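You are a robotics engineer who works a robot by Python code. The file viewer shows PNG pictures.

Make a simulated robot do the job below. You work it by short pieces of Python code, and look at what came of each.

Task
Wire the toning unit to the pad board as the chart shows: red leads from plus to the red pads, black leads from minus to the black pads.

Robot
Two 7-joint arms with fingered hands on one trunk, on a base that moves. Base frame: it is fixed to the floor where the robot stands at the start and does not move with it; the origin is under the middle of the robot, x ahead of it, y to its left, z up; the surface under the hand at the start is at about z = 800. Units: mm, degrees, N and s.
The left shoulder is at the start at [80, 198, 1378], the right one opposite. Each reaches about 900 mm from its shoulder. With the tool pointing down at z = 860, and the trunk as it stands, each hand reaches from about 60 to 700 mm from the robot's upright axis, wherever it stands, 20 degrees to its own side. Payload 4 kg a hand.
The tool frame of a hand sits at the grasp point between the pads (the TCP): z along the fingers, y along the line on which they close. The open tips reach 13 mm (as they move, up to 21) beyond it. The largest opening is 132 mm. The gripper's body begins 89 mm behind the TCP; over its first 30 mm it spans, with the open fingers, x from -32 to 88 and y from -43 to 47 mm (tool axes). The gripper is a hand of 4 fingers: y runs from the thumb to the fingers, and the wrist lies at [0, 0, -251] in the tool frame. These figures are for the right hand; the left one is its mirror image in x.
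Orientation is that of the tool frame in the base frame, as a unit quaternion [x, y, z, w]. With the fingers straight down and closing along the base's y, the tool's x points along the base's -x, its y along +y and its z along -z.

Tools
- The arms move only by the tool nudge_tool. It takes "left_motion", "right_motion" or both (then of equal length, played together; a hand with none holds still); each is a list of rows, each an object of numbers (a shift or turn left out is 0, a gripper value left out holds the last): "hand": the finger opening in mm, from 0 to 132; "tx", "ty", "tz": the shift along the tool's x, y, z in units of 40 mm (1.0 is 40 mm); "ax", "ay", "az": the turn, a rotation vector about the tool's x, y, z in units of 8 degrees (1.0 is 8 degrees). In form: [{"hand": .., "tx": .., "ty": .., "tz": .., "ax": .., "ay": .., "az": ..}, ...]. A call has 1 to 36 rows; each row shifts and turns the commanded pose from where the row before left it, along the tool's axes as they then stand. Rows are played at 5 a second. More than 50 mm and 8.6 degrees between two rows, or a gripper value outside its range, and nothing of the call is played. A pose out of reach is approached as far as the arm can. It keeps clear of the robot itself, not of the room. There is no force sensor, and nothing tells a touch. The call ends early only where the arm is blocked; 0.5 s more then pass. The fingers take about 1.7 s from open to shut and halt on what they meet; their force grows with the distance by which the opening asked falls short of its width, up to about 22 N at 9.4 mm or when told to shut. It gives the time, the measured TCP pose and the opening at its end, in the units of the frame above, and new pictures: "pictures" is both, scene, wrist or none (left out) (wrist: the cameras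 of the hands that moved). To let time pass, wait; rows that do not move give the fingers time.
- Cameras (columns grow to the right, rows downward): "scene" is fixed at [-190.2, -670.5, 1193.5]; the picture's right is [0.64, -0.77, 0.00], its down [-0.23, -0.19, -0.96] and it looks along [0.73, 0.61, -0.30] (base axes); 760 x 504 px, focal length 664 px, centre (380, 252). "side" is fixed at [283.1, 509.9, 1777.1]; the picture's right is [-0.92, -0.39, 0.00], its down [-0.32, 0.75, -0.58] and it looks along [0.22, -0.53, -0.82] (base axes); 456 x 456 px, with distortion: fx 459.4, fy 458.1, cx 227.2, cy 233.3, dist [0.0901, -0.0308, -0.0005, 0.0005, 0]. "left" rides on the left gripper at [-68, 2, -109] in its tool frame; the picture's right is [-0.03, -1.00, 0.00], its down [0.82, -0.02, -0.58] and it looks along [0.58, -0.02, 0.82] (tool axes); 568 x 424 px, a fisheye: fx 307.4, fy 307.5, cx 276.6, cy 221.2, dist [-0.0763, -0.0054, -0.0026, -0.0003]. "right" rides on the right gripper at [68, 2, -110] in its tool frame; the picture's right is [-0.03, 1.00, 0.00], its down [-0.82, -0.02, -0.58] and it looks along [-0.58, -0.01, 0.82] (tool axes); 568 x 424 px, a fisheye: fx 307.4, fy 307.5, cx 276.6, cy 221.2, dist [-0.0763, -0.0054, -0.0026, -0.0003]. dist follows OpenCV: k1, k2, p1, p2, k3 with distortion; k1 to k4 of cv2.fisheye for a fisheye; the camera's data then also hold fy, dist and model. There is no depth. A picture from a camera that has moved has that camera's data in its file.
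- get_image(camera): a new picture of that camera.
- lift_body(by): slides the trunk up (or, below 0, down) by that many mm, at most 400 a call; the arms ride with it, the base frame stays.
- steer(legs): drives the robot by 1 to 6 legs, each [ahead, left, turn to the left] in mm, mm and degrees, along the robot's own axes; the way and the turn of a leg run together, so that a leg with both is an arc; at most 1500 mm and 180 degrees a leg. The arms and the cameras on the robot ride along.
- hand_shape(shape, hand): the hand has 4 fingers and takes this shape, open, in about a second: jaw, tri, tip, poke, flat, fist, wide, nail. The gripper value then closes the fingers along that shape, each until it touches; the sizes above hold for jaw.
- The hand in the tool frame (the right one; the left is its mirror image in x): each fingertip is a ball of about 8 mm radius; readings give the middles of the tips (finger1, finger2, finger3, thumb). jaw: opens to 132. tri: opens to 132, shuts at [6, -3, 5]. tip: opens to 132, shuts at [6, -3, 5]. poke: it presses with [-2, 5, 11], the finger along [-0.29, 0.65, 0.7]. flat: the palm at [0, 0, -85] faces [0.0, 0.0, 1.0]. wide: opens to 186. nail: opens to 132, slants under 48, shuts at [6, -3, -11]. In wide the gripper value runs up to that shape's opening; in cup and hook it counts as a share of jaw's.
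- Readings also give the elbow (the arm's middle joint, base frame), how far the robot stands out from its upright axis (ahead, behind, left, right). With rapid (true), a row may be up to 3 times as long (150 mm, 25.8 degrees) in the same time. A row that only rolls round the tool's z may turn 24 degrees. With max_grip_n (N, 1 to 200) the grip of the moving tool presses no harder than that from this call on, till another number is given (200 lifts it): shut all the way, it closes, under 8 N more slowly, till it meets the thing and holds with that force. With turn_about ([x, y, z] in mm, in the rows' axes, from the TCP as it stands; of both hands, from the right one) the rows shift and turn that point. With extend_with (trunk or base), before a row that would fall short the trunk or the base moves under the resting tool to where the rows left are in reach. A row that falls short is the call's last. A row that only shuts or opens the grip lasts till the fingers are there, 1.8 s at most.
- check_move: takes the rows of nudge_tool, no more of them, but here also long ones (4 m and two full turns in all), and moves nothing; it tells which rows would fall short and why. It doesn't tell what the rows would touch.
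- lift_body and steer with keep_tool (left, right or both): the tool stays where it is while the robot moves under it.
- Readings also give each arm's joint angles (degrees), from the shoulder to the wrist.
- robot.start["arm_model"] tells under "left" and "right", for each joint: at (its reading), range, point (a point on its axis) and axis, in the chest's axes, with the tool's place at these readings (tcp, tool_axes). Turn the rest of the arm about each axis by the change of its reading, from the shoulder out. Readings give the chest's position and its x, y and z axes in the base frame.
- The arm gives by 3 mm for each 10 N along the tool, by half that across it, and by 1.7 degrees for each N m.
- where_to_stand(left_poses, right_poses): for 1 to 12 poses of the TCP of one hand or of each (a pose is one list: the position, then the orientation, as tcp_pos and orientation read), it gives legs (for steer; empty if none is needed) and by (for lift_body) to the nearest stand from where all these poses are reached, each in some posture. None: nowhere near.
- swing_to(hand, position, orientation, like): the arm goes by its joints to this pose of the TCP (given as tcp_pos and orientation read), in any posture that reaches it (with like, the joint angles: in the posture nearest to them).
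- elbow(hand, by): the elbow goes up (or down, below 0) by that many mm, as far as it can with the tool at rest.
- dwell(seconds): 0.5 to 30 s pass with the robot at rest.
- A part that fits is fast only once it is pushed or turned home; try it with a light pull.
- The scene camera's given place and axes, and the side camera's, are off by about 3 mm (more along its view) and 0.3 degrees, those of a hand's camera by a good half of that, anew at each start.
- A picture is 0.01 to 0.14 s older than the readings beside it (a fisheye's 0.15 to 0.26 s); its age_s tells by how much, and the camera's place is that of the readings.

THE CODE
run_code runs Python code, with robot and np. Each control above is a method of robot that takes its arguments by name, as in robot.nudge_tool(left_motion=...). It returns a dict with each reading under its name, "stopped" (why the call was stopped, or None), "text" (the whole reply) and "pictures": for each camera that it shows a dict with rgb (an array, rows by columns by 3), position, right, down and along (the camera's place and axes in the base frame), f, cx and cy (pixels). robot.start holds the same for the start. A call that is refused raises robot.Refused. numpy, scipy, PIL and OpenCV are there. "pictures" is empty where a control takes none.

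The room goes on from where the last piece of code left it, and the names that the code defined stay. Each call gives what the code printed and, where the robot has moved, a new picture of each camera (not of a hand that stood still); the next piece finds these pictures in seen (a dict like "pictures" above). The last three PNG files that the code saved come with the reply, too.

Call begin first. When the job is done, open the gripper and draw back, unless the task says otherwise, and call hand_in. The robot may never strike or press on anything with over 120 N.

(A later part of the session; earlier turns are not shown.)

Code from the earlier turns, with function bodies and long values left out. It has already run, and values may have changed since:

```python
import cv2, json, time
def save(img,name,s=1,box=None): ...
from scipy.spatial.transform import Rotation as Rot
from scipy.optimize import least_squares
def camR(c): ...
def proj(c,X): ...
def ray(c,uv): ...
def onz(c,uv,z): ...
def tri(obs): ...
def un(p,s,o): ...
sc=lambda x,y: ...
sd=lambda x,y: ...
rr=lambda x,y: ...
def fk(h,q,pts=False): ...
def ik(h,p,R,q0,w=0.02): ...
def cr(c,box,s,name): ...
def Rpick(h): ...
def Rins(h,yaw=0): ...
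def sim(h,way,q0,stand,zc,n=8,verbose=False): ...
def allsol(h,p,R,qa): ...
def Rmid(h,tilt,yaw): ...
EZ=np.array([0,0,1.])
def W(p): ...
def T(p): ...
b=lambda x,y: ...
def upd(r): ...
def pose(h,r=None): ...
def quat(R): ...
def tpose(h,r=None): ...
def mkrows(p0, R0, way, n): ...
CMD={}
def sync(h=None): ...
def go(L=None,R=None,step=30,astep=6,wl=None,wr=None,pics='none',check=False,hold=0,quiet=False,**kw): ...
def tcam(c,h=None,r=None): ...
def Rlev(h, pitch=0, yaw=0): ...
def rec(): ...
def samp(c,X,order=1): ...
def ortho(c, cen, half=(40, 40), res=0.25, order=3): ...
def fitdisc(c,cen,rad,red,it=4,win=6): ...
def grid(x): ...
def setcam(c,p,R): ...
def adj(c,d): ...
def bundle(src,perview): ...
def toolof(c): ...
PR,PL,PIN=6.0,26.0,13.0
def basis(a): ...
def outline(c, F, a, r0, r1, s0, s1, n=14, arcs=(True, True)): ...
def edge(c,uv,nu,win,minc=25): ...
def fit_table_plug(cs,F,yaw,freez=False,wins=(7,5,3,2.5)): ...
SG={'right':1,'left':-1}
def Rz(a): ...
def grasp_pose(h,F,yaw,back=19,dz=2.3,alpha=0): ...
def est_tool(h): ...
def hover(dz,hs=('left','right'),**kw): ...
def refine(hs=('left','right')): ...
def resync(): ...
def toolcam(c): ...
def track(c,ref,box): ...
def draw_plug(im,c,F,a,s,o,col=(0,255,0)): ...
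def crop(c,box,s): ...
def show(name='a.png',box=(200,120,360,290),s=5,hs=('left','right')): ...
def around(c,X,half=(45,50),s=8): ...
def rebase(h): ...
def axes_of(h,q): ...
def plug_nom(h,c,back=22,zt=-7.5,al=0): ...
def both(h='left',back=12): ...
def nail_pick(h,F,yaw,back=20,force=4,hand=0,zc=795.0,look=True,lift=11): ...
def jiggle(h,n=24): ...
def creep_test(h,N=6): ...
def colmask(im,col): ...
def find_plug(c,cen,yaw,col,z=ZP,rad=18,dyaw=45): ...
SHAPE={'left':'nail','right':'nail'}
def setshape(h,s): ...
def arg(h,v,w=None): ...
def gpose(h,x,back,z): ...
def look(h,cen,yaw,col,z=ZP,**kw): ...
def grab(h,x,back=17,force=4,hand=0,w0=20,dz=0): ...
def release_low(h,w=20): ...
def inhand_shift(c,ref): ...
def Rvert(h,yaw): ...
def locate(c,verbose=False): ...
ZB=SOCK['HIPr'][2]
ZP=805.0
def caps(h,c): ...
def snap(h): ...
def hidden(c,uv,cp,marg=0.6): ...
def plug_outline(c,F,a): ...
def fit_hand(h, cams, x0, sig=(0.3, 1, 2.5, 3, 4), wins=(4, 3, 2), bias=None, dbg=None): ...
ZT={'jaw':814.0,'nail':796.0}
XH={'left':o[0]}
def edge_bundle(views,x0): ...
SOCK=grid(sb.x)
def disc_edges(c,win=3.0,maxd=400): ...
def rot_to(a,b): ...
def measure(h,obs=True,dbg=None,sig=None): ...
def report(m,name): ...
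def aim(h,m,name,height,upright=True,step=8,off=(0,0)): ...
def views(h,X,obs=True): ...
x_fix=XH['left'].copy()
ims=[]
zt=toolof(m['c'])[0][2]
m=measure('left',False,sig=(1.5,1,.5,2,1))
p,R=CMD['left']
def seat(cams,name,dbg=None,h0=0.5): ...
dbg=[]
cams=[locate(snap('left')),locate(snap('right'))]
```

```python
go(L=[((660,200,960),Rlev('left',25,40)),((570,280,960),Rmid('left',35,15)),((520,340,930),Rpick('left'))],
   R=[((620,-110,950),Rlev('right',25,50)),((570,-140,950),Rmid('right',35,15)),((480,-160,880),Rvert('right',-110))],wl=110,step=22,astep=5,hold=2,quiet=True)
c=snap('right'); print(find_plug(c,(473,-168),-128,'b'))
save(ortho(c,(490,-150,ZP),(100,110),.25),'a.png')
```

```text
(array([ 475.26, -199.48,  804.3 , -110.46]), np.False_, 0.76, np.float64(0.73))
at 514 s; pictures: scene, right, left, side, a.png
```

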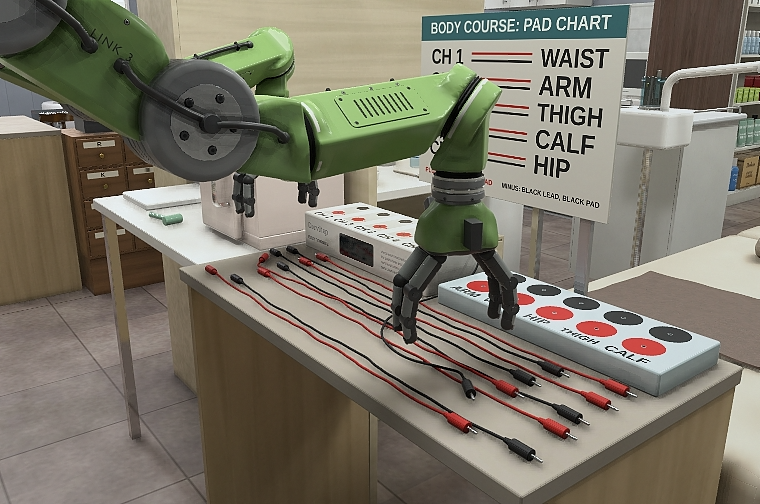

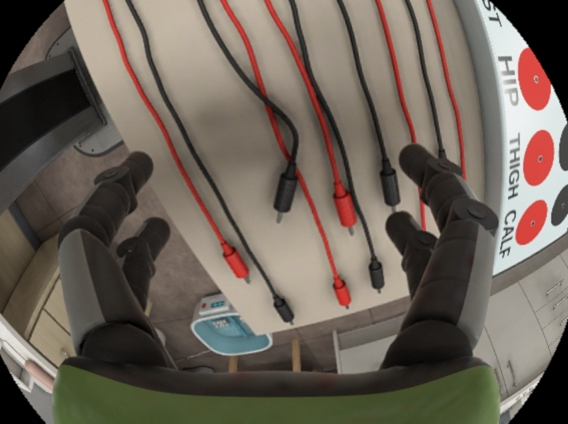

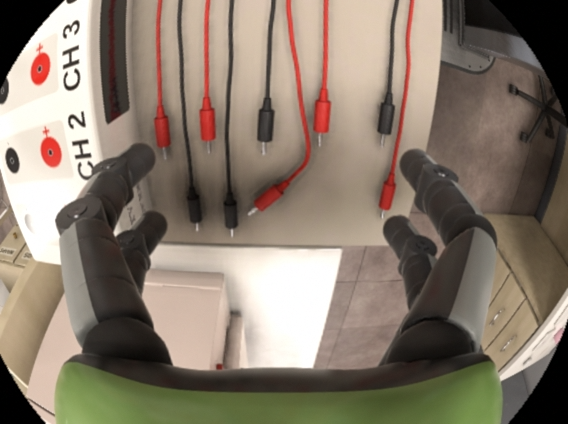

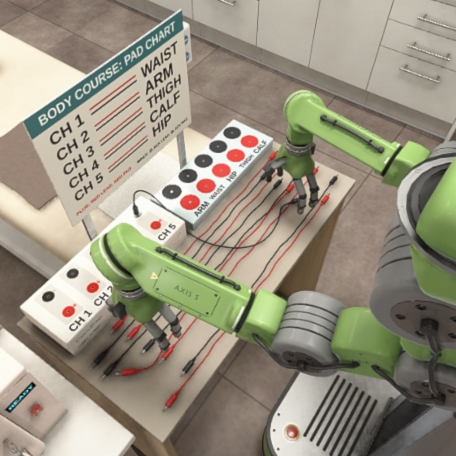

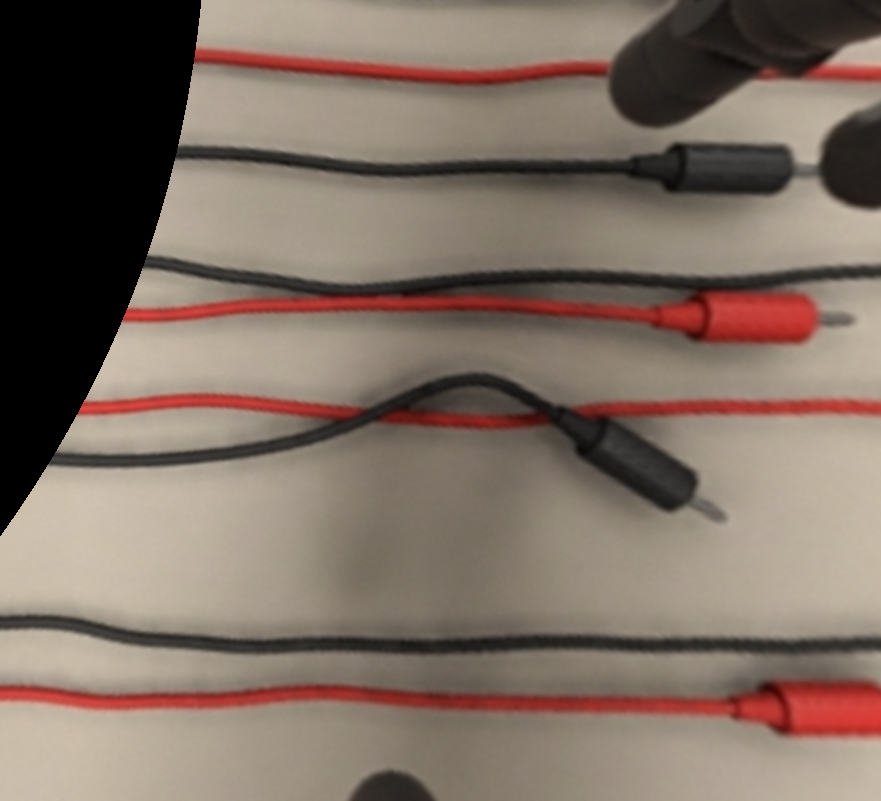

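```python
def gpose(h,x,back,z,tilt=0):
    # z = TCP height for an upright hand; tilt lifts the rear pair
    a=Rz(x[3])[:,0]; R0_=Rz(x[3]+90*SG[h])@Rpick(h); tz=5 if SHAPE[h]=='jaw' else -11.2
    A=np.array([x[0],x[1],z-tz])-a*back; R=Rz(x[3]+90*SG[h])@Rmid(h,tilt,0)
    return A-R@np.array([-18.*SG[h],0,tz]),R
def grab(h,x,back=17,force=4,hand=0,w0=20,dz=0,tilt=0):
    z=ZT[SHAPE[h]]+dz; p,R=gpose(h,x,back,z,tilt)
    go(**arg(h,(p+[0,0,24],R),w0),step=15,hold=9,quiet=True)
    go(**arg(h,[(p+[0,0,5],R),(p,R)]),step=10,hold=1,quiet=True)
    r=go(**arg(h,(None,None),hand),hold=7,max_grip_n=force,quiet=True); f=np.array(r[h+'_fingertips']); print(h,'closed z',round(r[h+'_tcp_pos'][2]-p[2],1),'A',(f[1,1]-f[2,1]).round(1),'B',(f[0,1]-f[3,1]).round(1))
def look(h,cen,yaw,col,z=None,loc=False,minq=.7,**kw):
    z=ZP if z is None else z
    c=snap(h)
    if loc: c=locate(c)
    x,good,q,e=find_plug(c,cen,yaw,col,z,**kw); d=toolof(c)[0]-CMD[h][0]
    print(h,'plug',x,good,q,e,'d',d)
    if not (good or (q>minq and e<.5 and e>.02 and np.linalg.norm(x[:2]-Rz(x[3])[:2,0]*13-cen[:2])<6)):
        save(ortho(c,(cen[0],cen[1],z),(60,60),.2),'bad.png'); raise RuntimeError('plug not found')
    CMD[h]=(CMD[h][0]+d,CMD[h][1]); return x
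x=look('right',np.array([474,-199.5]),-124,'b',rad=6,dyaw=12)
grab('right',x,back=6,force=3,hand=4,w0=17,tilt=12,dz=0.5)
save(snap('right')['rgb'],'b.png',2,(160,120,400,320))
p,R=gpose('right',np.array([457,-222,0,-95]),6,816,12)
go(R=(p,R),step=4,astep=3,hold=1,quiet=True)
go(R=(None,None),wr=20,hold=5,quiet=True); go(R=((457,-190,865),Rpick('right')),step=12,quiet=True); go(R=(None,None),wr=80,hold=6,quiet=True)
c=snap('right'); save(ortho(c,(470,-190,ZP),(60,80),.25),'a.png')
```

```text
right plug [ 467.46 -209.54  805.   -122.37] True 0.76 0.29 d [ 1.62 -1.41 -0.19]
right closed z 2.4 A 25.4 B 20.2
at 528 s; pictures: scene, right, side, b.png, a.png
```

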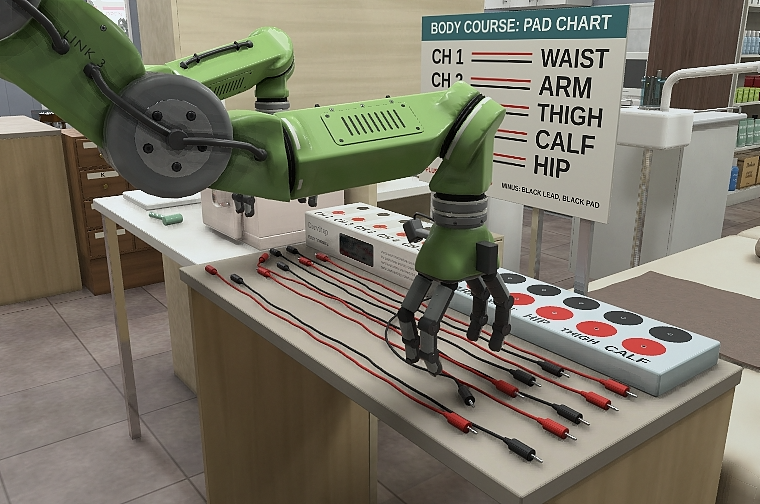

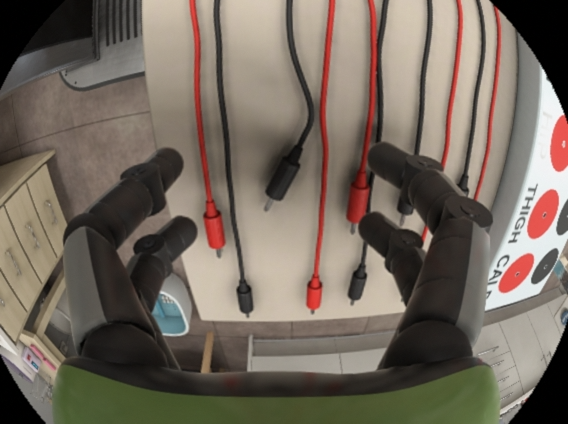

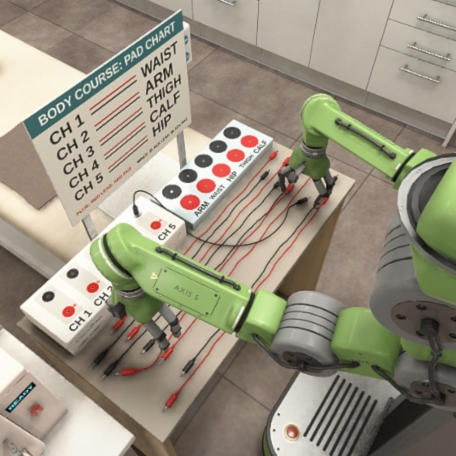

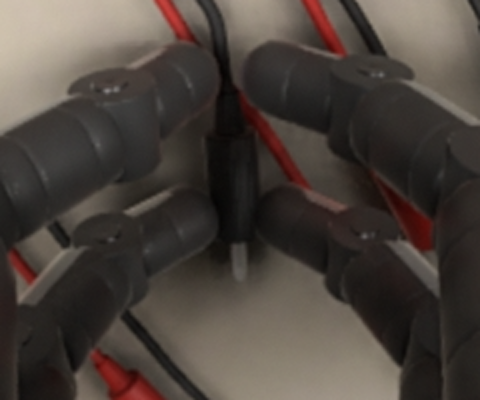

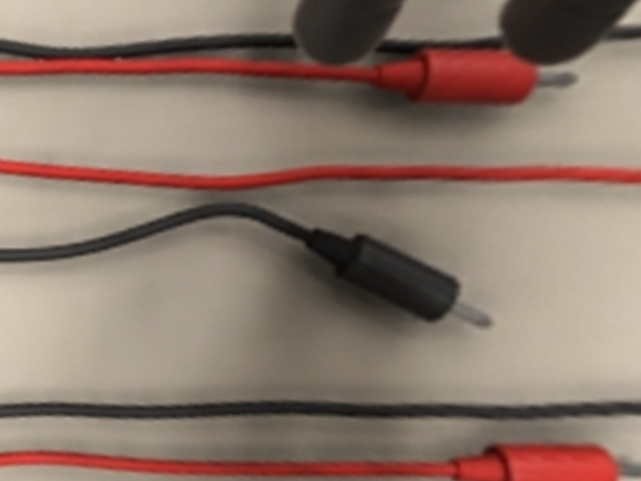

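```python
x=look('right',np.array([461,-210]),-117,'b',rad=6,dyaw=12)
grab('right',x,back=13,force=4,hand=4,w0=18,tilt=6,dz=0)
p,R=CMD['right']; p2,R2=gpose('right',np.array([690,-235,0,-105]),13,ZB+15+4,6)
go(R=[(p+[0,0,55],R),(p2+[-40,0,22],R2),(p2+[0,0,8],R2),(p2,R2)],step=22,astep=3,quiet=True)
save(snap('right')['rgb'],'b.png',2,(160,120,400,320))
go(R=(None,None),wr=22,hold=5,quiet=True); go(R=((670,-195,900),Rvert('right',-100)),step=12,quiet=True); setshape('right','nail')
c=locate(snap('right')); save(ortho(c,(680,-190,ZB+6),(70,90),.25),'a.png')
```

```text
right plug [ 454.95 -220.42  805.   -116.56] False 0.66 0.23 d [-0.24 -0.33 -0.82]
Traceback (most recent call last):
  File "code61", line 2, in <module>
    x=look('right',np.array([461,-210]),-117,'b',rad=6,dyaw=12)
  File "code60", line 19, in look
    save(ortho(c,(cen[0],cen[1],z),(60,60),.2),'bad.png'); raise RuntimeError('plug not found')
                                                           ^^^^^^^^^^^^^^^^^^^^^^^^^^^^^^^^^^^^
RuntimeError: plug not found
at 528 s; pictures: bad.png
```

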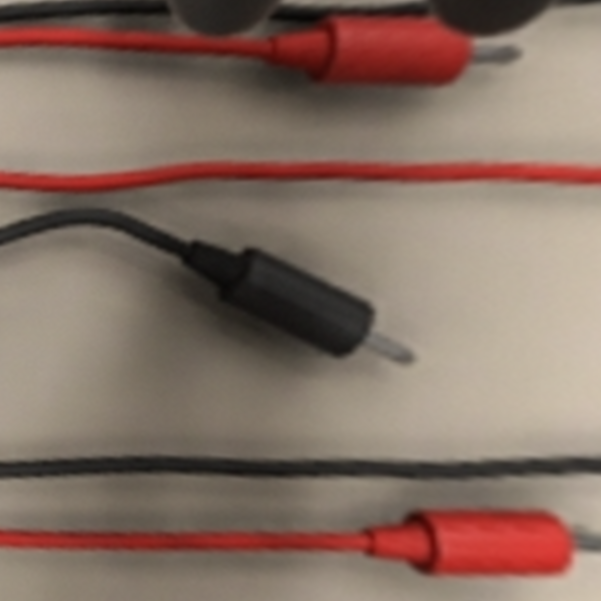

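```python
def colmask(im,col):
    f=im.astype(np.float32)
    if col=='r': return np.clip(((f[...,0]-f[...,1])/(f[...,0]+10)-.25)/.2,0,1)
    g=f.max(2); bg=np.percentile(g,75); return np.clip((0.56*bg-g)/(0.14*bg),0,1)
x=look('right',np.array([461,-210]),-117,'b',rad=6,dyaw=12,minq=.6)
grab('right',x,back=13,force=4,hand=4,w0=18,tilt=6,dz=0)
p,R=CMD['right']; p2,R2=gpose('right',np.array([690,-235,0,-105]),13,ZB+15+4,6)
go(R=[(p+[0,0,55],R),(p2+[-40,0,22],R2),(p2+[0,0,8],R2),(p2,R2)],step=22,astep=3,quiet=True)
save(snap('right')['rgb'],'b.png',2,(160,120,400,320))
go(R=(None,None),wr=22,hold=5,quiet=True); go(R=((670,-195,900),Rvert('right',-100)),step=12,quiet=True); setshape('right','nail')
c=locate(snap('right')); save(ortho(c,(680,-190,ZB+6),(70,90),.25),'a.png')
```

```text
right plug [ 454.97 -220.45  805.   -116.47] False 0.7 0.22 d [-0.24 -0.33 -0.82]
right closed z 0.7 A 23.7 B 15.5
at 543 s; pictures: scene, right, side, b.png, a.png
```

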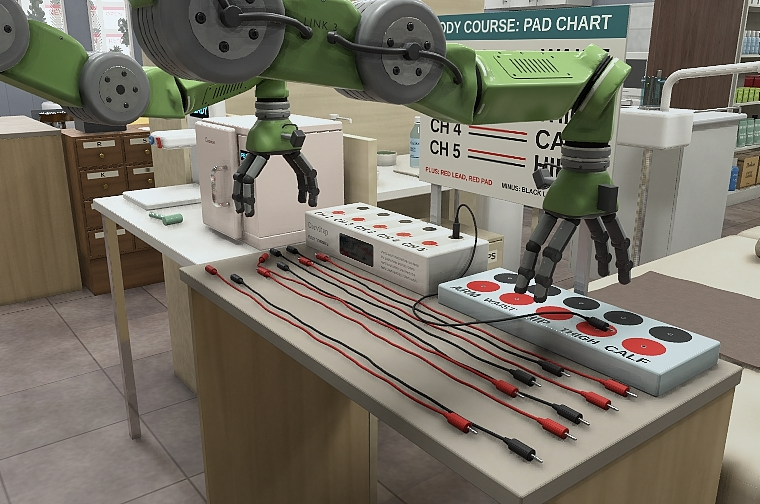

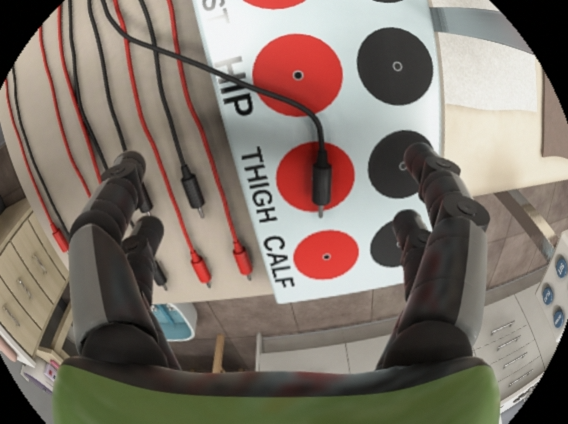

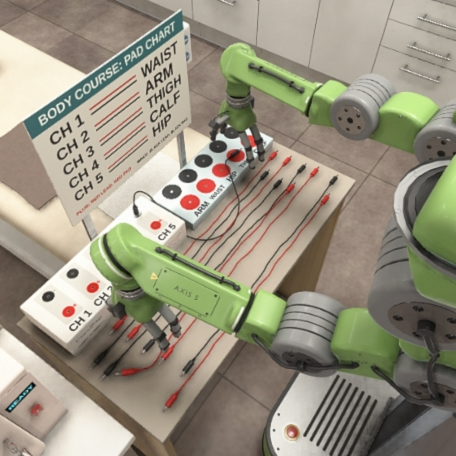

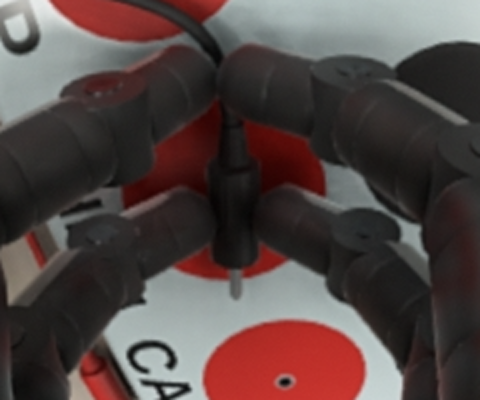

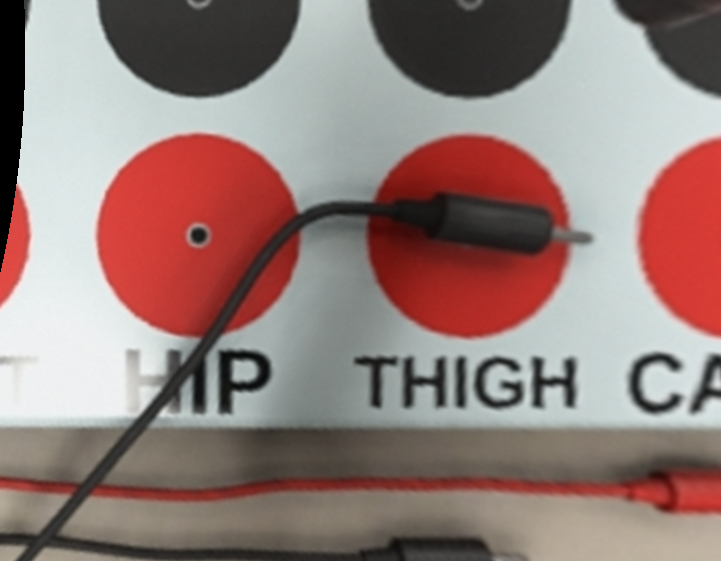

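```python
def take(h,x,surf=799.0,back=20,loc=False,dbg=None):
    grab(h,x,back=back,force=5,w0=21,dz=surf-799)
    c=snap(h)
    xg=np.array([-SG[h]*(18+back-.5),0.3,-7.5,0,0])
    o=fit_hand(h,[c],xg,sig=(2,1.5,.2,3,.3),wins=(5,4,3,2),dbg=dbg); XH[h]=o[0]; print(h,'in hand',o[0],o[3])
def own(h,dbg=None,sx=.1):
    o=fit_hand(h,[snap(h)],XH[h],sig=(sx,1,2,2,4),dbg=dbg); XH[h]=o[0]; print(h,'in hand',o[0],o[3],'pinch z',(o[0][2]-(abs(o[0][0])-18)*np.tan(np.radians(o[0][4]))).round(2)); return o
go(R=((690,-205,885),Rvert('right',-98)),wr=70,step=12,hold=6,quiet=True)
x=look('right',np.array([694,-223]),-98,'b',z=ZB+6,loc=True,rad=6,dyaw=12,minq=.5)
dbg=[]; take('right',x,ZB,19,dbg=dbg)
go(R=(CMD['right'][0]+[0,0,30],None),step=8,hold=1,quiet=True); own('right',dbg)
go(R=[((690,-180,890),Rmid('right',35,15)),((700,-170,905),Rlev('right',30,35)),((720,-185,905),Rlev('right',5,20))],step=12,astep=3,hold=1); own('right',dbg)
m=measure('right',False,dbg); report(m,'HIPb'); save(np.hstack(dbg),'a.png')
```

```text
right plug [ 691.18 -239.63  838.81  -99.58] True 0.74 0.46 d [-0.37  1.8   1.83]
right closed z 1.1 A 24.2 B 12.4
right in hand [-32.67  -0.19  -7.47  -0.61  -0.  ] [10]
right in hand [-32.66  -0.21  -7.76  -0.45   1.88] [32] pinch z -8.25
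right at [ 719.6 -185.6  904.8] err [-0.4 -0.6 -0.2] [-0.1 -0.3  0.1] w 3.5 q [19, 0, 24, 47, 119, -48, -12] zc 1370.3
right in hand [-32.64  -0.06  -7.74   0.21   0.27] [33] pinch z -7.81
tip-sock [-44.96 -39.09  26.47] tilt [-3.99 -1.83] x [-32.58  -0.06  -7.77   0.21   0.45] [33] [204]
at 561 s; pictures: scene, right, side, a.png
```

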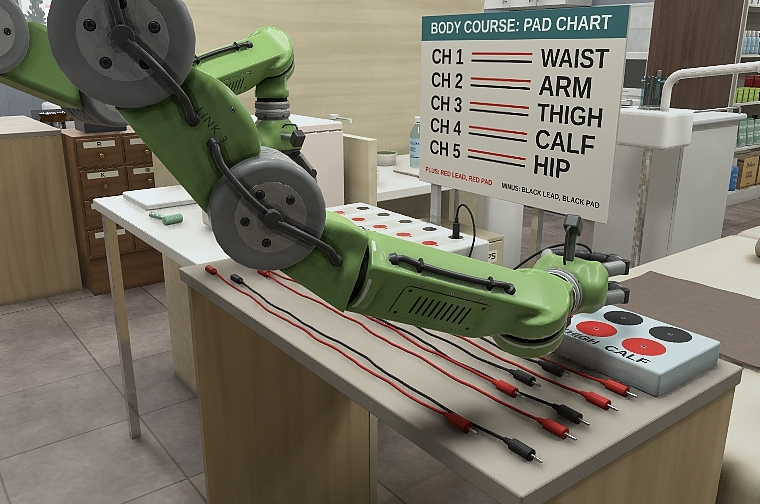

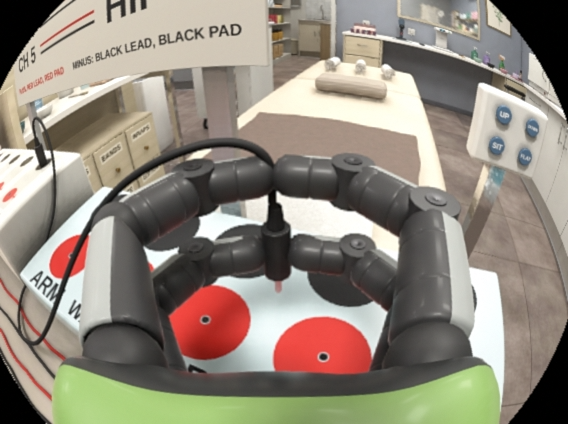

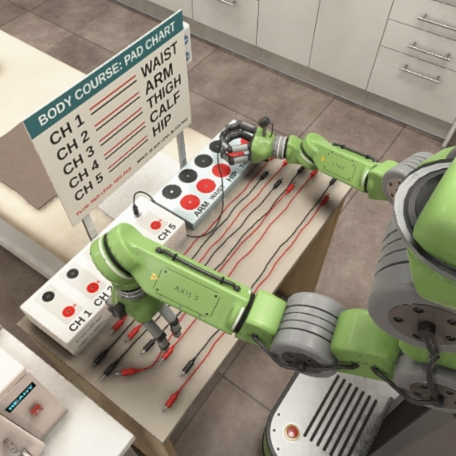

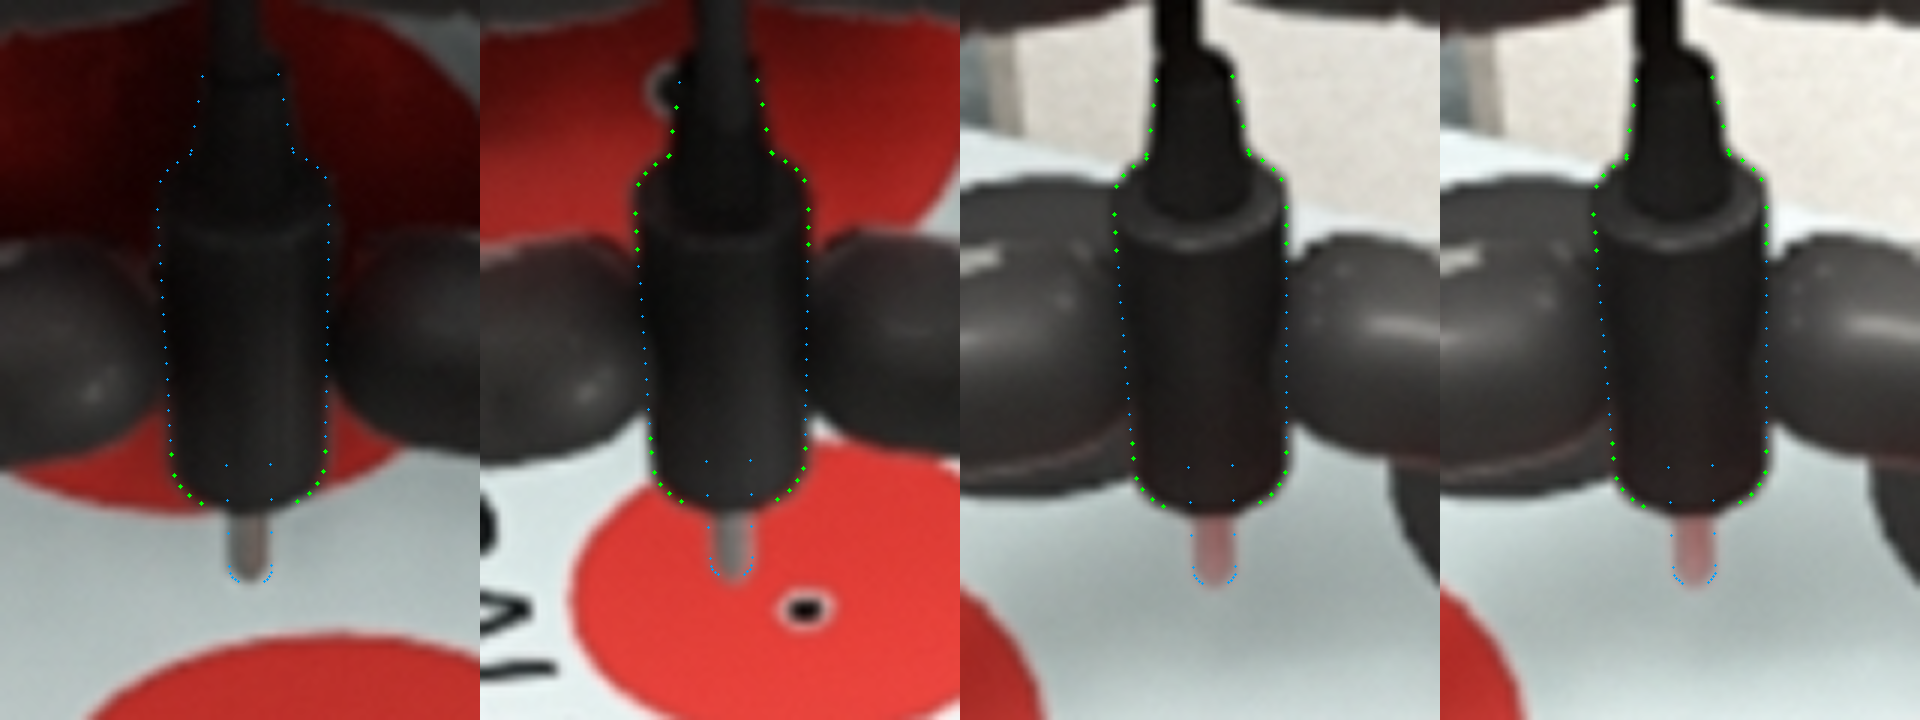

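```python
def pitch_of(R): return np.degrees(np.arcsin(-R[2,2]))
def pitch_by(R,d):
    axv=np.cross(EZ,R[:,2]); axv/=np.linalg.norm(axv); return Rot.from_rotvec(axv*np.radians(d)).as_matrix()
def meas(h,fit=True,dbg=None):
    c=locate(snap(h))
    if c['nedge']<60: raise RuntimeError('camera not located')
    p,R=toolof(c); n=None
    if fit:
        x,F,a,n,b=fit_hand(h,[c],XH[h],sig=(.03,.5,.7,.7,1.0),wins=(3,2),dbg=dbg); XH[h]=x
    x=XH[h]; a=np.array([-SG[h],np.tan(np.radians(x[3])),np.tan(np.radians(x[4]))]); a=R@a/np.linalg.norm(a); F=p+R@x[:3]
    return dict(c=c,x=x,F=F,a=a,n=n,tip=F+a*PIN,ne=c['nedge'],p=p,R=R)
def aim(h,m,name,height,upright=True,step=8,off=(0,0),pmin=1.5):
    p,R=m['p'],m['R']; dR=rot_to(m['a'],-EZ) if upright else np.eye(3)
    if upright and pitch_of(dR@R)<pmin: dR=pitch_by(dR@R,pmin-pitch_of(dR@R))@dR
    p2=SOCK[name]+[off[0],off[1],height]-dR@(m['tip']-p)
    go(**arg(h,(CMD[h][0]+p2-p,dR@CMD[h][1])),step=step,astep=2,hold=2,quiet=True)
def approach(h,name,tol=.4):
    m=meas(h); aim(h,m,name,12,step=10)
    m=meas(h); report(m,name); aim(h,m,name,4,step=4)
    for i in range(4):
        m=meas(h); report(m,name); e=m['tip']-SOCK[name]
        if np.hypot(e[0],e[1])<tol and e[2]<3.2: break
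        aim(h,m,name,2.2,upright=False,step=2)
    return meas(h,False)
def enter(h,name,m):
    # lower until the pin should be 4 mm in; tell whether it went in
    e0=m['tip'][2]-SOCK[name][2]
    go(**arg(h,(CMD[h][0]+[0,0,-e0-4],None)),step=1.2,hold=2,quiet=True)
    x0=XH[h].copy(); m2=meas(h,False); d=m2['tip']-SOCK[name]; m3=meas(h); print('enter: rigid tip-sock',d,'refit',m3['tip']-SOCK[name],m3['x']-x0); XH[h]=x0
    return d[2],m2
m=approach('right','HIPb'); i1=views('right',None,False)
d,m=enter('right','HIPb',m)
save(np.hstack([i1,views('right',None,False)]),'a.png',1.5)
```

```text
tip-sock [ 1.26  1.18 12.18] tilt [0.15 0.44] x [-32.58  -0.24  -7.14  -0.12   1.74] [30] 214
tip-sock [-0.05 -0.55  3.23] tilt [0.55 0.2 ] x [-32.58  -0.27  -6.97  -0.19   2.26] [28] 204
tip-sock [0.04 0.45 1.76] tilt [0.8  0.38] x [-32.58  -0.27  -6.97  -0.17   2.58] [26] 203
tip-sock [0.31 0.19 3.2 ] tilt [1.02 0.35] x [-32.57  -0.25  -6.86  -0.15   2.75] [27] 206
tip-sock [-0.29  0.05  1.42] tilt [1.16 0.58] x [-32.57  -0.3   -6.82  -0.24   3.01] [25] 209
enter: rigid tip-sock [ 0.54  0.35 -2.74] refit [ 1.27  0.54 -2.74] [ 0.    0.09  0.5  -0.01  1.13]
at 567 s; pictures: scene, right, side, a.png
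```

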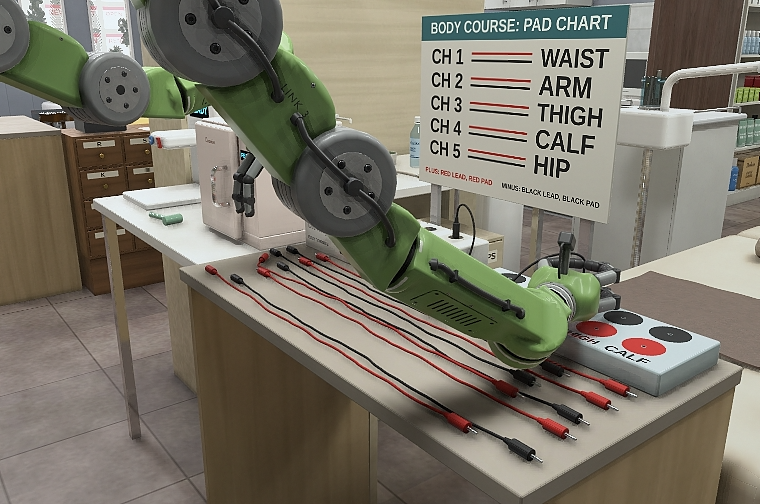

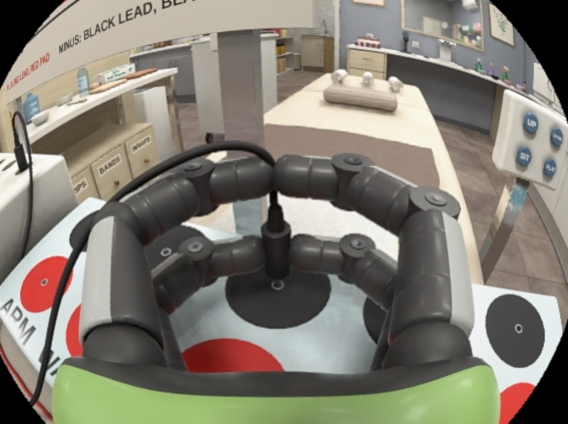

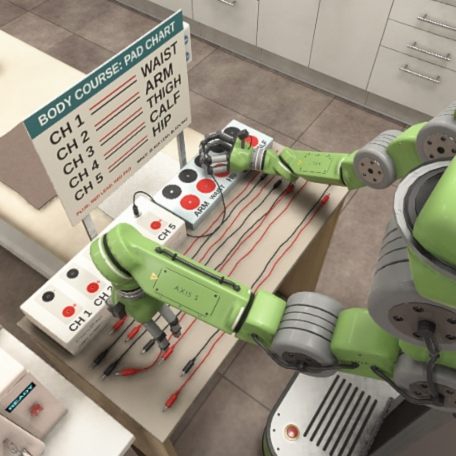

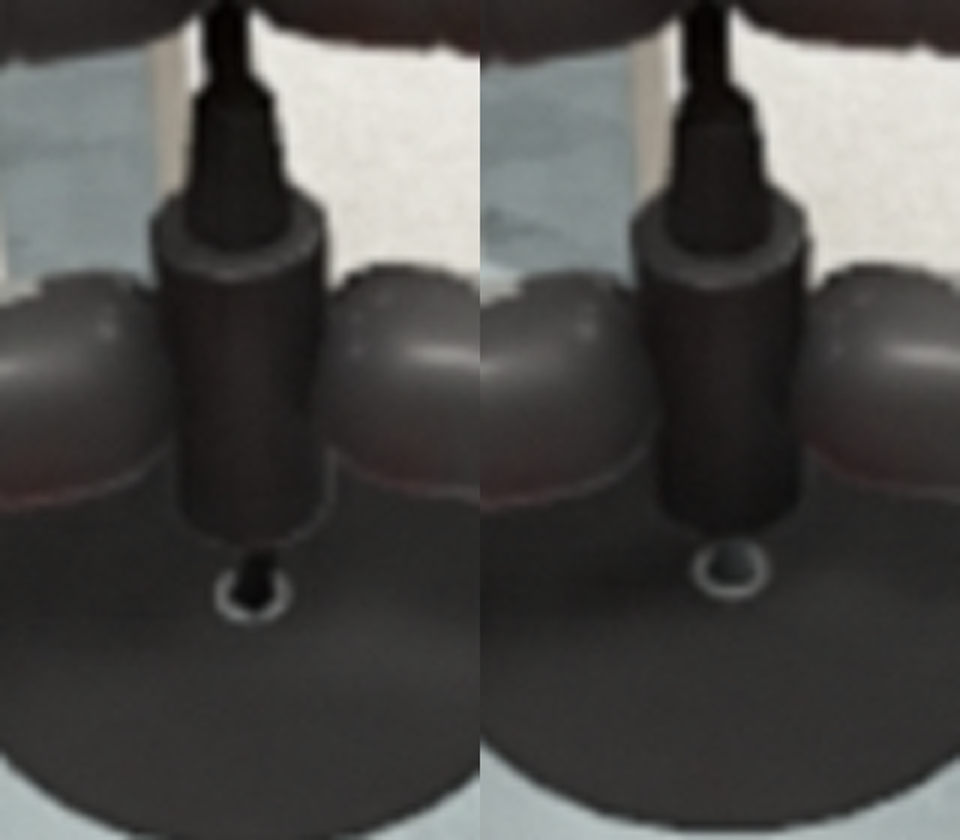

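```python
def push(h,name,pend=4.5):
    go(**arg(h,(None,None),0),max_grip_n=14,hold=2,quiet=True); S_=SOCK[name]; last=None
    m=meas(h,False); off=m['p'][2]-CMD[h][0][2]-0.7; log=[]
    for i in range(12):
        p,R=CMD[h]; dp=np.clip(pend-pitch_of(R),0,1.2) if m['tip'][2]-S_[2]<-3.5 else 0; dR=pitch_by(R,dp); A=p+R@np.array([-18.*SG[h],0,-7.5])
        depth=S_[2]-m['tip'][2]; dz=2.5 if depth<10.5 else 1.7
        r=go(**arg(h,(A+dR@(p-A)-[0,0,dz],dR@R)),step=1.3,hold=2,quiet='always')
        m=meas(h,False); d=S_[2]-m['tip'][2]; lag=m['p'][2]-CMD[h][0][2]-off; log.append((round(d,1),round(lag,1)))
        if lag>5.3 and d-depth<0.45 and d>10.5: break
        if lag>7.5: break
    print('push (depth,lag):',[tuple(map(float,l)) for l in log]); return m,off
def letgo(h,name,m,off,w=22,back=55,up=15):
    zt=m['p'][2]-off
    go(**arg(h,(CMD[h][0]*[1,1,0]+[0,0,zt+2.0],None)),step=2,hold=2,quiet=True)
    m2=meas(h,False); print('light pull: rose',(m2['p'][2]-m['p'][2]).round(2))
    go(**arg(h,(CMD[h][0]*[1,1,0]+[0,0,zt+.3],None)),step=2,hold=1,quiet=True)
    go(**arg(h,(None,None),w),hold=6,quiet=True)
    p,R=CMD[h]; go(**arg(h,[(p-R[:,2]*22+[0,0,3],None),(p-R[:,2]*back+[0,0,up],None)]),step=8,hold=1,quiet=True)
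    dbg=[]; c=locate(snap(h)); x,n=seat([c],name,dbg); print('seat',name,x,n); return dbg[0]
_go=go
def go(*a,quiet=False,**k):
    if quiet=='always':
        import io,contextlib
        with contextlib.redirect_stdout(io.StringIO()): return _go(*a,quiet=True,**k)
    return _go(*a,quiet=quiet,**k)
m,off=push('right','HIPb'); save(views('right',None,False),'b.png',1.3)
```

```text
push (depth,lag): [(4.4, 1.7), (7.5, 1.0), (8.3, 2.7), (9.4, 4.2), (10.6, 5.4), (13.4, 4.4), (14.7, 4.7), (14.9, 6.2)]
at 576 s; pictures: scene, right, side, b.png
```

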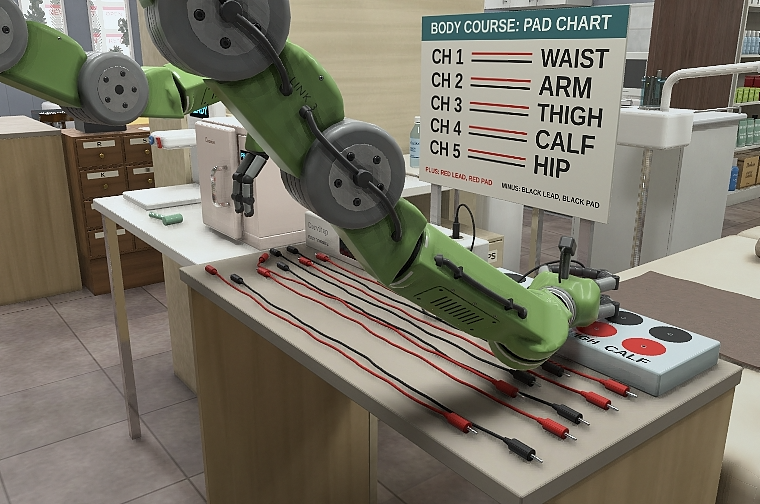

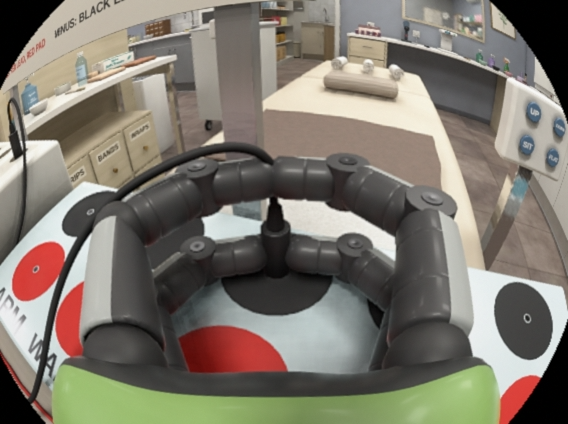

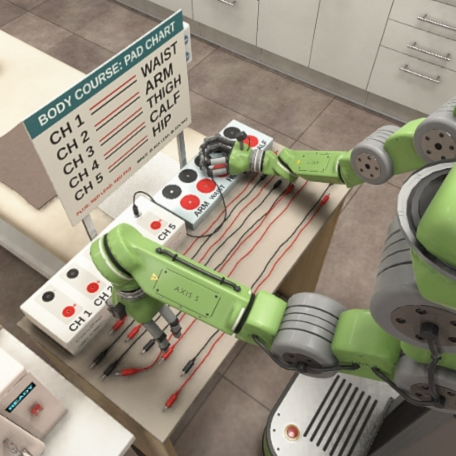

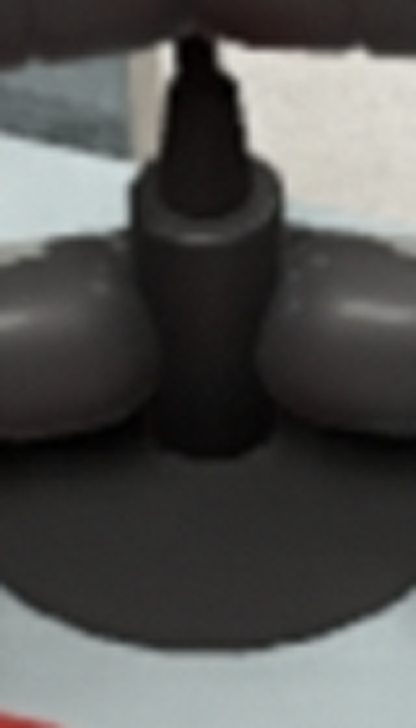

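```python
im=letgo('right','HIPb',m,off); save(im,'a.png',1.3)
go(R=[((650,-170,930),Rlev('right',30,35))],step=20,astep=5,wr=110,hold=3,quiet=True)
```

```text
light pull: rose 0.88
seat HIPb [-0.08  1.65  0.93  0.02  0.14] [56]
at 584 s; pictures: scene, right, side, a.png
```

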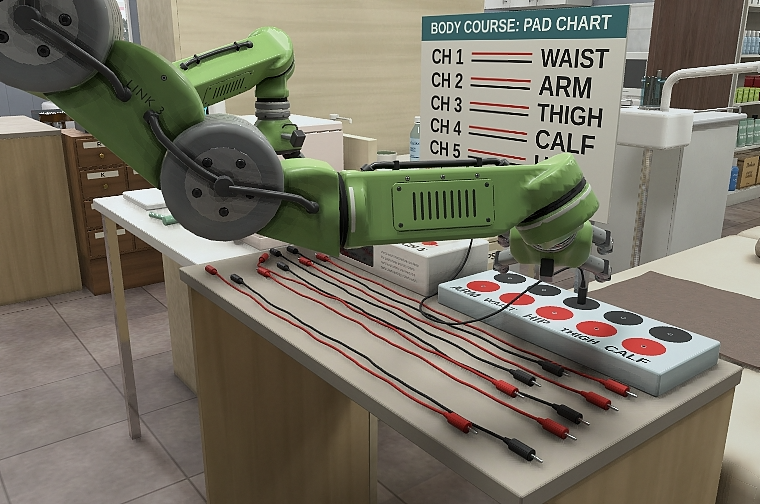

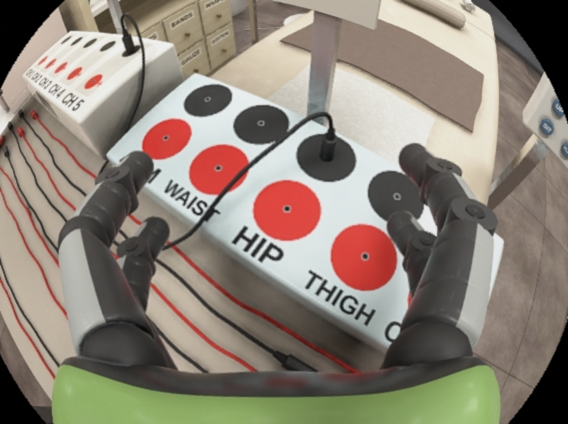

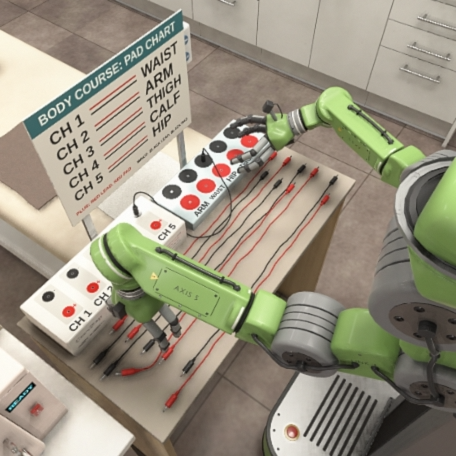

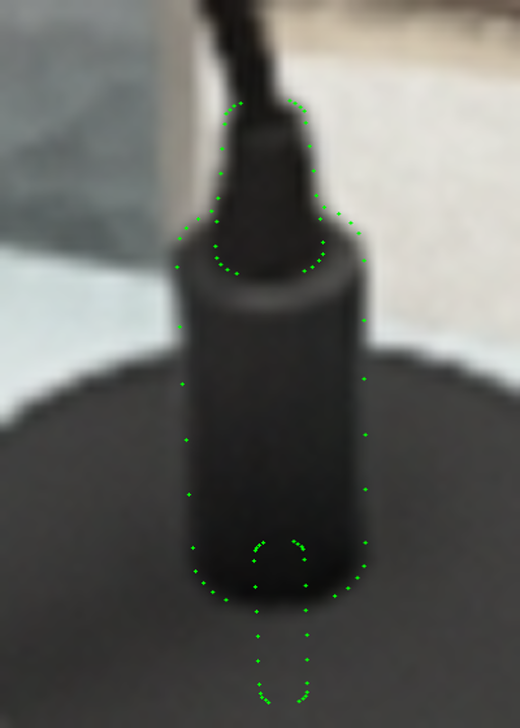

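```python
go(R=[((570,-180,950),Rmid('right',35,15)),((500,-240,900),Rpick('right'))],step=22,astep=5,quiet=True)
r=upd(robot.lift_body(by=20)); resync(); print(r['chest position'])
setshape('left','jaw'); setshape('right','jaw')
go(L=((450,385,885),Rpick('left')),R=((450,-265,885),Rpick('right')),wl=110,wr=110,step=15,hold=3)
def survey(vc=500,uL=385,uR=-265,half=(130,95),name='a.png'):
    cs={h:snap(h) for h in SG}; ims=[]
    for h,uc in (('left',uL),('right',uR)):
        im=ortho(cs[h],(vc,uc,ZP),half,.3).copy()
        for v in range(int(np.ceil((vc-half[0])/20)*20),int(vc+half[0]),20): y=int((vc+half[0]-v)/.3); cv2.line(im,(0,y),(8,y),(0,0,255),1); cv2.putText(im,str(v),(10,y+4),0,.4,(0,0,255),1)
        for u in range(int(np.ceil((uc-half[1])/20)*20),int(uc+half[1]),20): x_=int((uc+half[1]-u)/.3); cv2.line(im,(x_,im.shape[0]-8),(x_,im.shape[0]),(0,0,255),1); cv2.putText(im,str(u),(x_-14,im.shape[0]-12),0,.4,(0,0,255),1)
        ims.append(im)
    save(np.hstack(ims),name); return cs
cs=survey(480,385,-265,(110,95))
```

```text
[61.4, 36.4, 1388.3]
left at [449.4 384.4 883.7] err [-0.6 -0.6 -1.3] [ 0.2  0.  -0.3] w 107.4 q [23, -32, 67, 62, 41, -121, 18] zc 1388.3
right at [ 450.4 -264.2  884.9] err [ 0.4  0.8 -0.1] [ 0.1 -0.1  0.2] w 109.3 q [20, -29, 59, 71, 45, -126, 24] zc 1388.3
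at 594 s; pictures: scene, right, left, side, a.png
```

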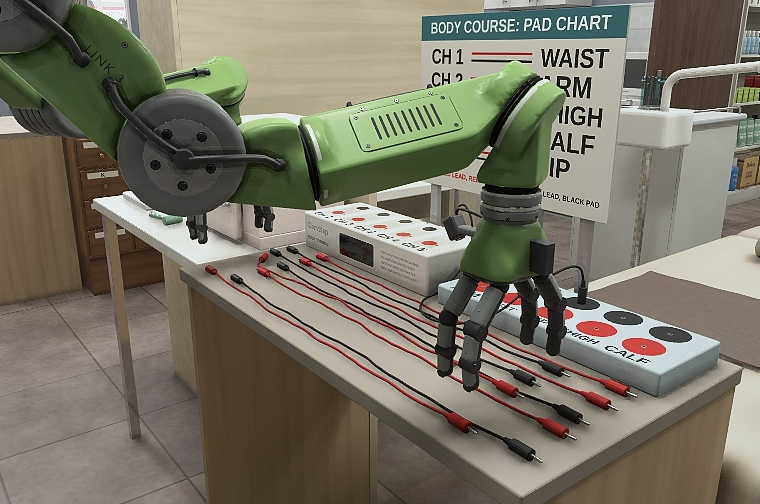

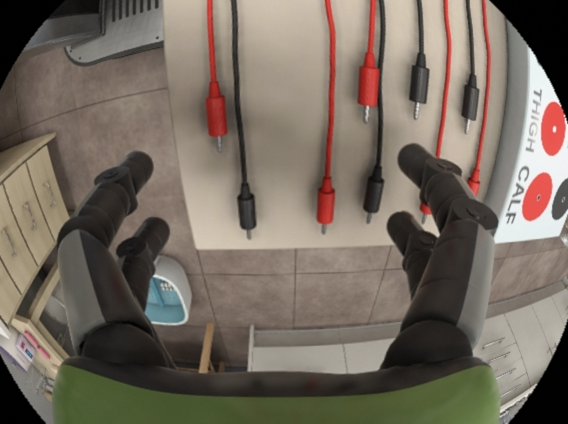

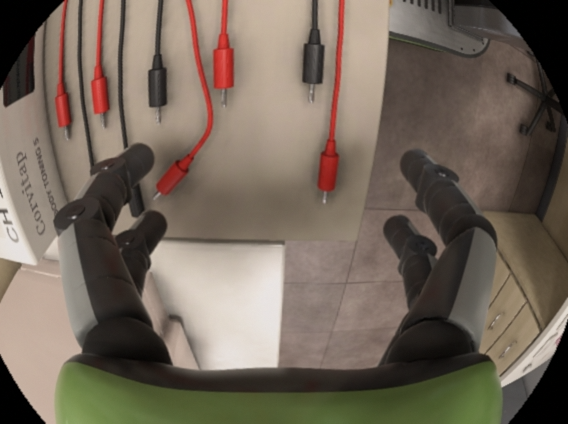

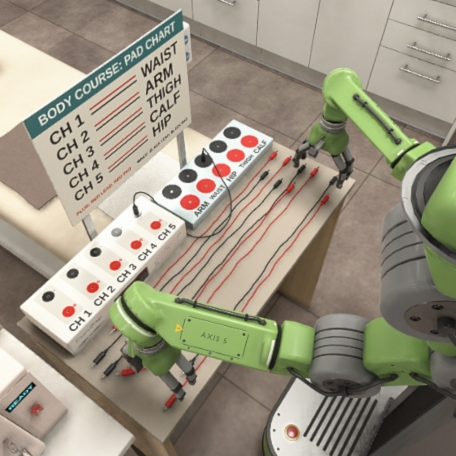

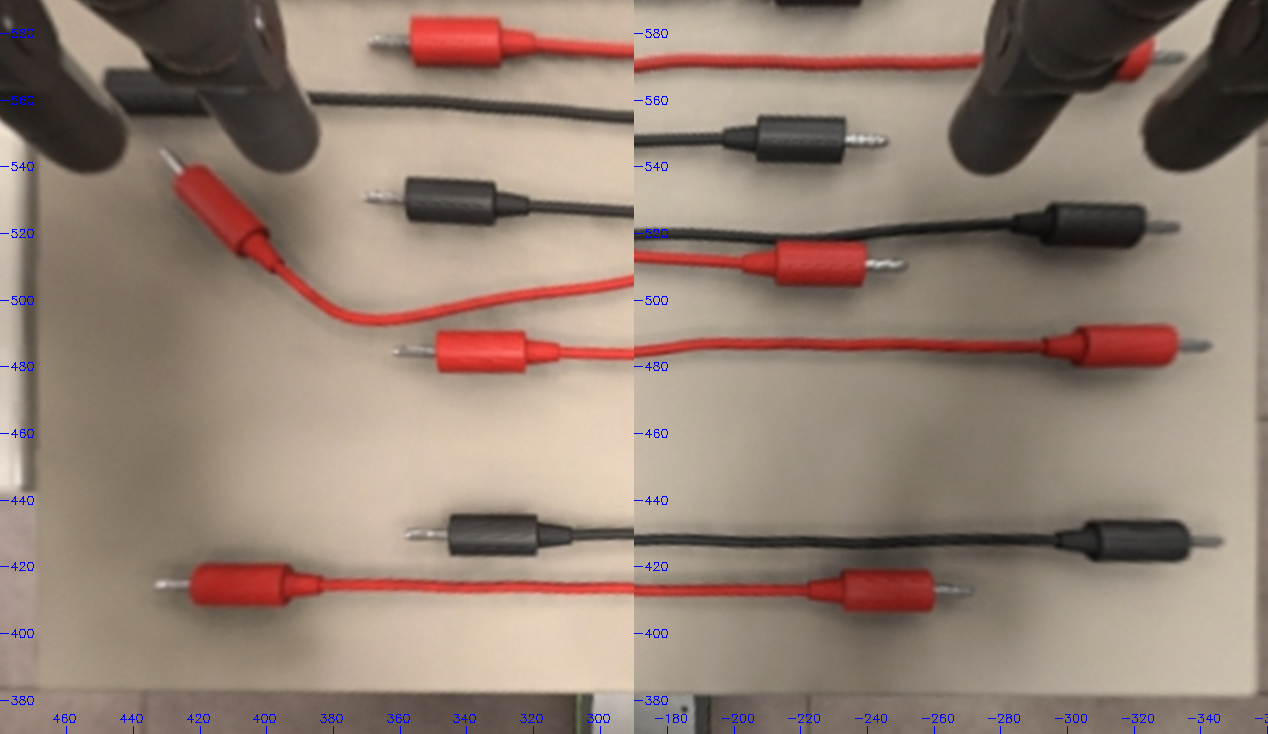

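```python
def args2(d,w=None):
    o={}
    for h in d: o.update(arg(h,d[h],None if w is None else (w[h] if isinstance(w,dict) else w)))
    return o
def seps(r,hs):
    return {h:(round(r[h+'_fingertips'][1][1]-r[h+'_fingertips'][2][1],1),round(r[h+'_fingertips'][0][1]-r[h+'_fingertips'][3][1],1)) for h in hs}
def grab2(X,back=13,force=4,hand=0,w0=18,offv={},tilt={},dz=0):
    G={}
    for h,x in X.items():
        b=back[h] if isinstance(back,dict) else back
        p,R=gpose(h,x,b,ZT[SHAPE[h]]+dz,tilt.get(h,0)); n=Rz(x[3]+90)[:,0]; n=n*np.sign(n[0]); G[h]=(p+n*offv.get(h,0),R)
    go(**args2({h:(p+[0,0,26],R) for h,(p,R) in G.items()},w0),step=14,astep=5,hold=9,quiet=True)
    go(**args2({h:(p+[0,0,12],R) for h,(p,R) in G.items()}),step=7,quiet=True)
    r=go(**args2(G),step=3,hold=1,quiet=True); z1={h:round(toolof(snap(h))[0][2]-G[h][0][2],1) for h in G}
    r=go(**args2({h:(None,None) for h in G},hand),hold=8,max_grip_n=force,quiet=True); z2={h:round(toolof(snap(h))[0][2]-G[h][0][2],1) for h in G}
    print('z before',z1,'after',z2,'A,B',seps(r,G))
def pair(name='a.png',box=(176,110,376,310),s=3.5):
    save(np.hstack([crop(snap(h),box,s) for h in ('left','right')]),name)
go(L=((420,385,865),None),R=((420,-228,865),None),step=10,hold=1)
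X={'left':look('left',np.array([414.7,407]),90,'r',rad=6,dyaw=9),'right':look('right',np.array([413,-246]),-90,'r',rad=6,dyaw=9)}
grab2(X,back=12,offv={'right':-8})
pair()
```

```text
left at [420.5 384.5 862.6] err [ 0.5 -0.5 -2.4] [ 0.1 -0.1 -0.3] w 107.4 q [25, -37, 65, 66, 39, -117, 14] zc 1388.3
right at [ 420.7 -229.   863.6] err [ 0.7 -1.  -1.4] [ 0.1 -0.1  0.2] w 109.4 q [16, -37, 58, 77, 42, -121, 26] zc 1388.3
left plug [414.83 420.16 805.    89.44] True 1.0 0.34 d [-0.3  -0.74 -1.27]
right plug [ 413.27 -259.19  805.    -90.07] True 1.0 0.16 d [ 0.47 -0.97 -0.66]
z before {'left': np.float64(0.0), 'right': np.float64(1.9)} after {'left': np.float64(1.5), 'right': np.float64(2.4)} A,B {'left': (23.2, 13.7), 'right': (23.8, 12.7)}
at 604 s; pictures: scene, right, left, side, a.png
```

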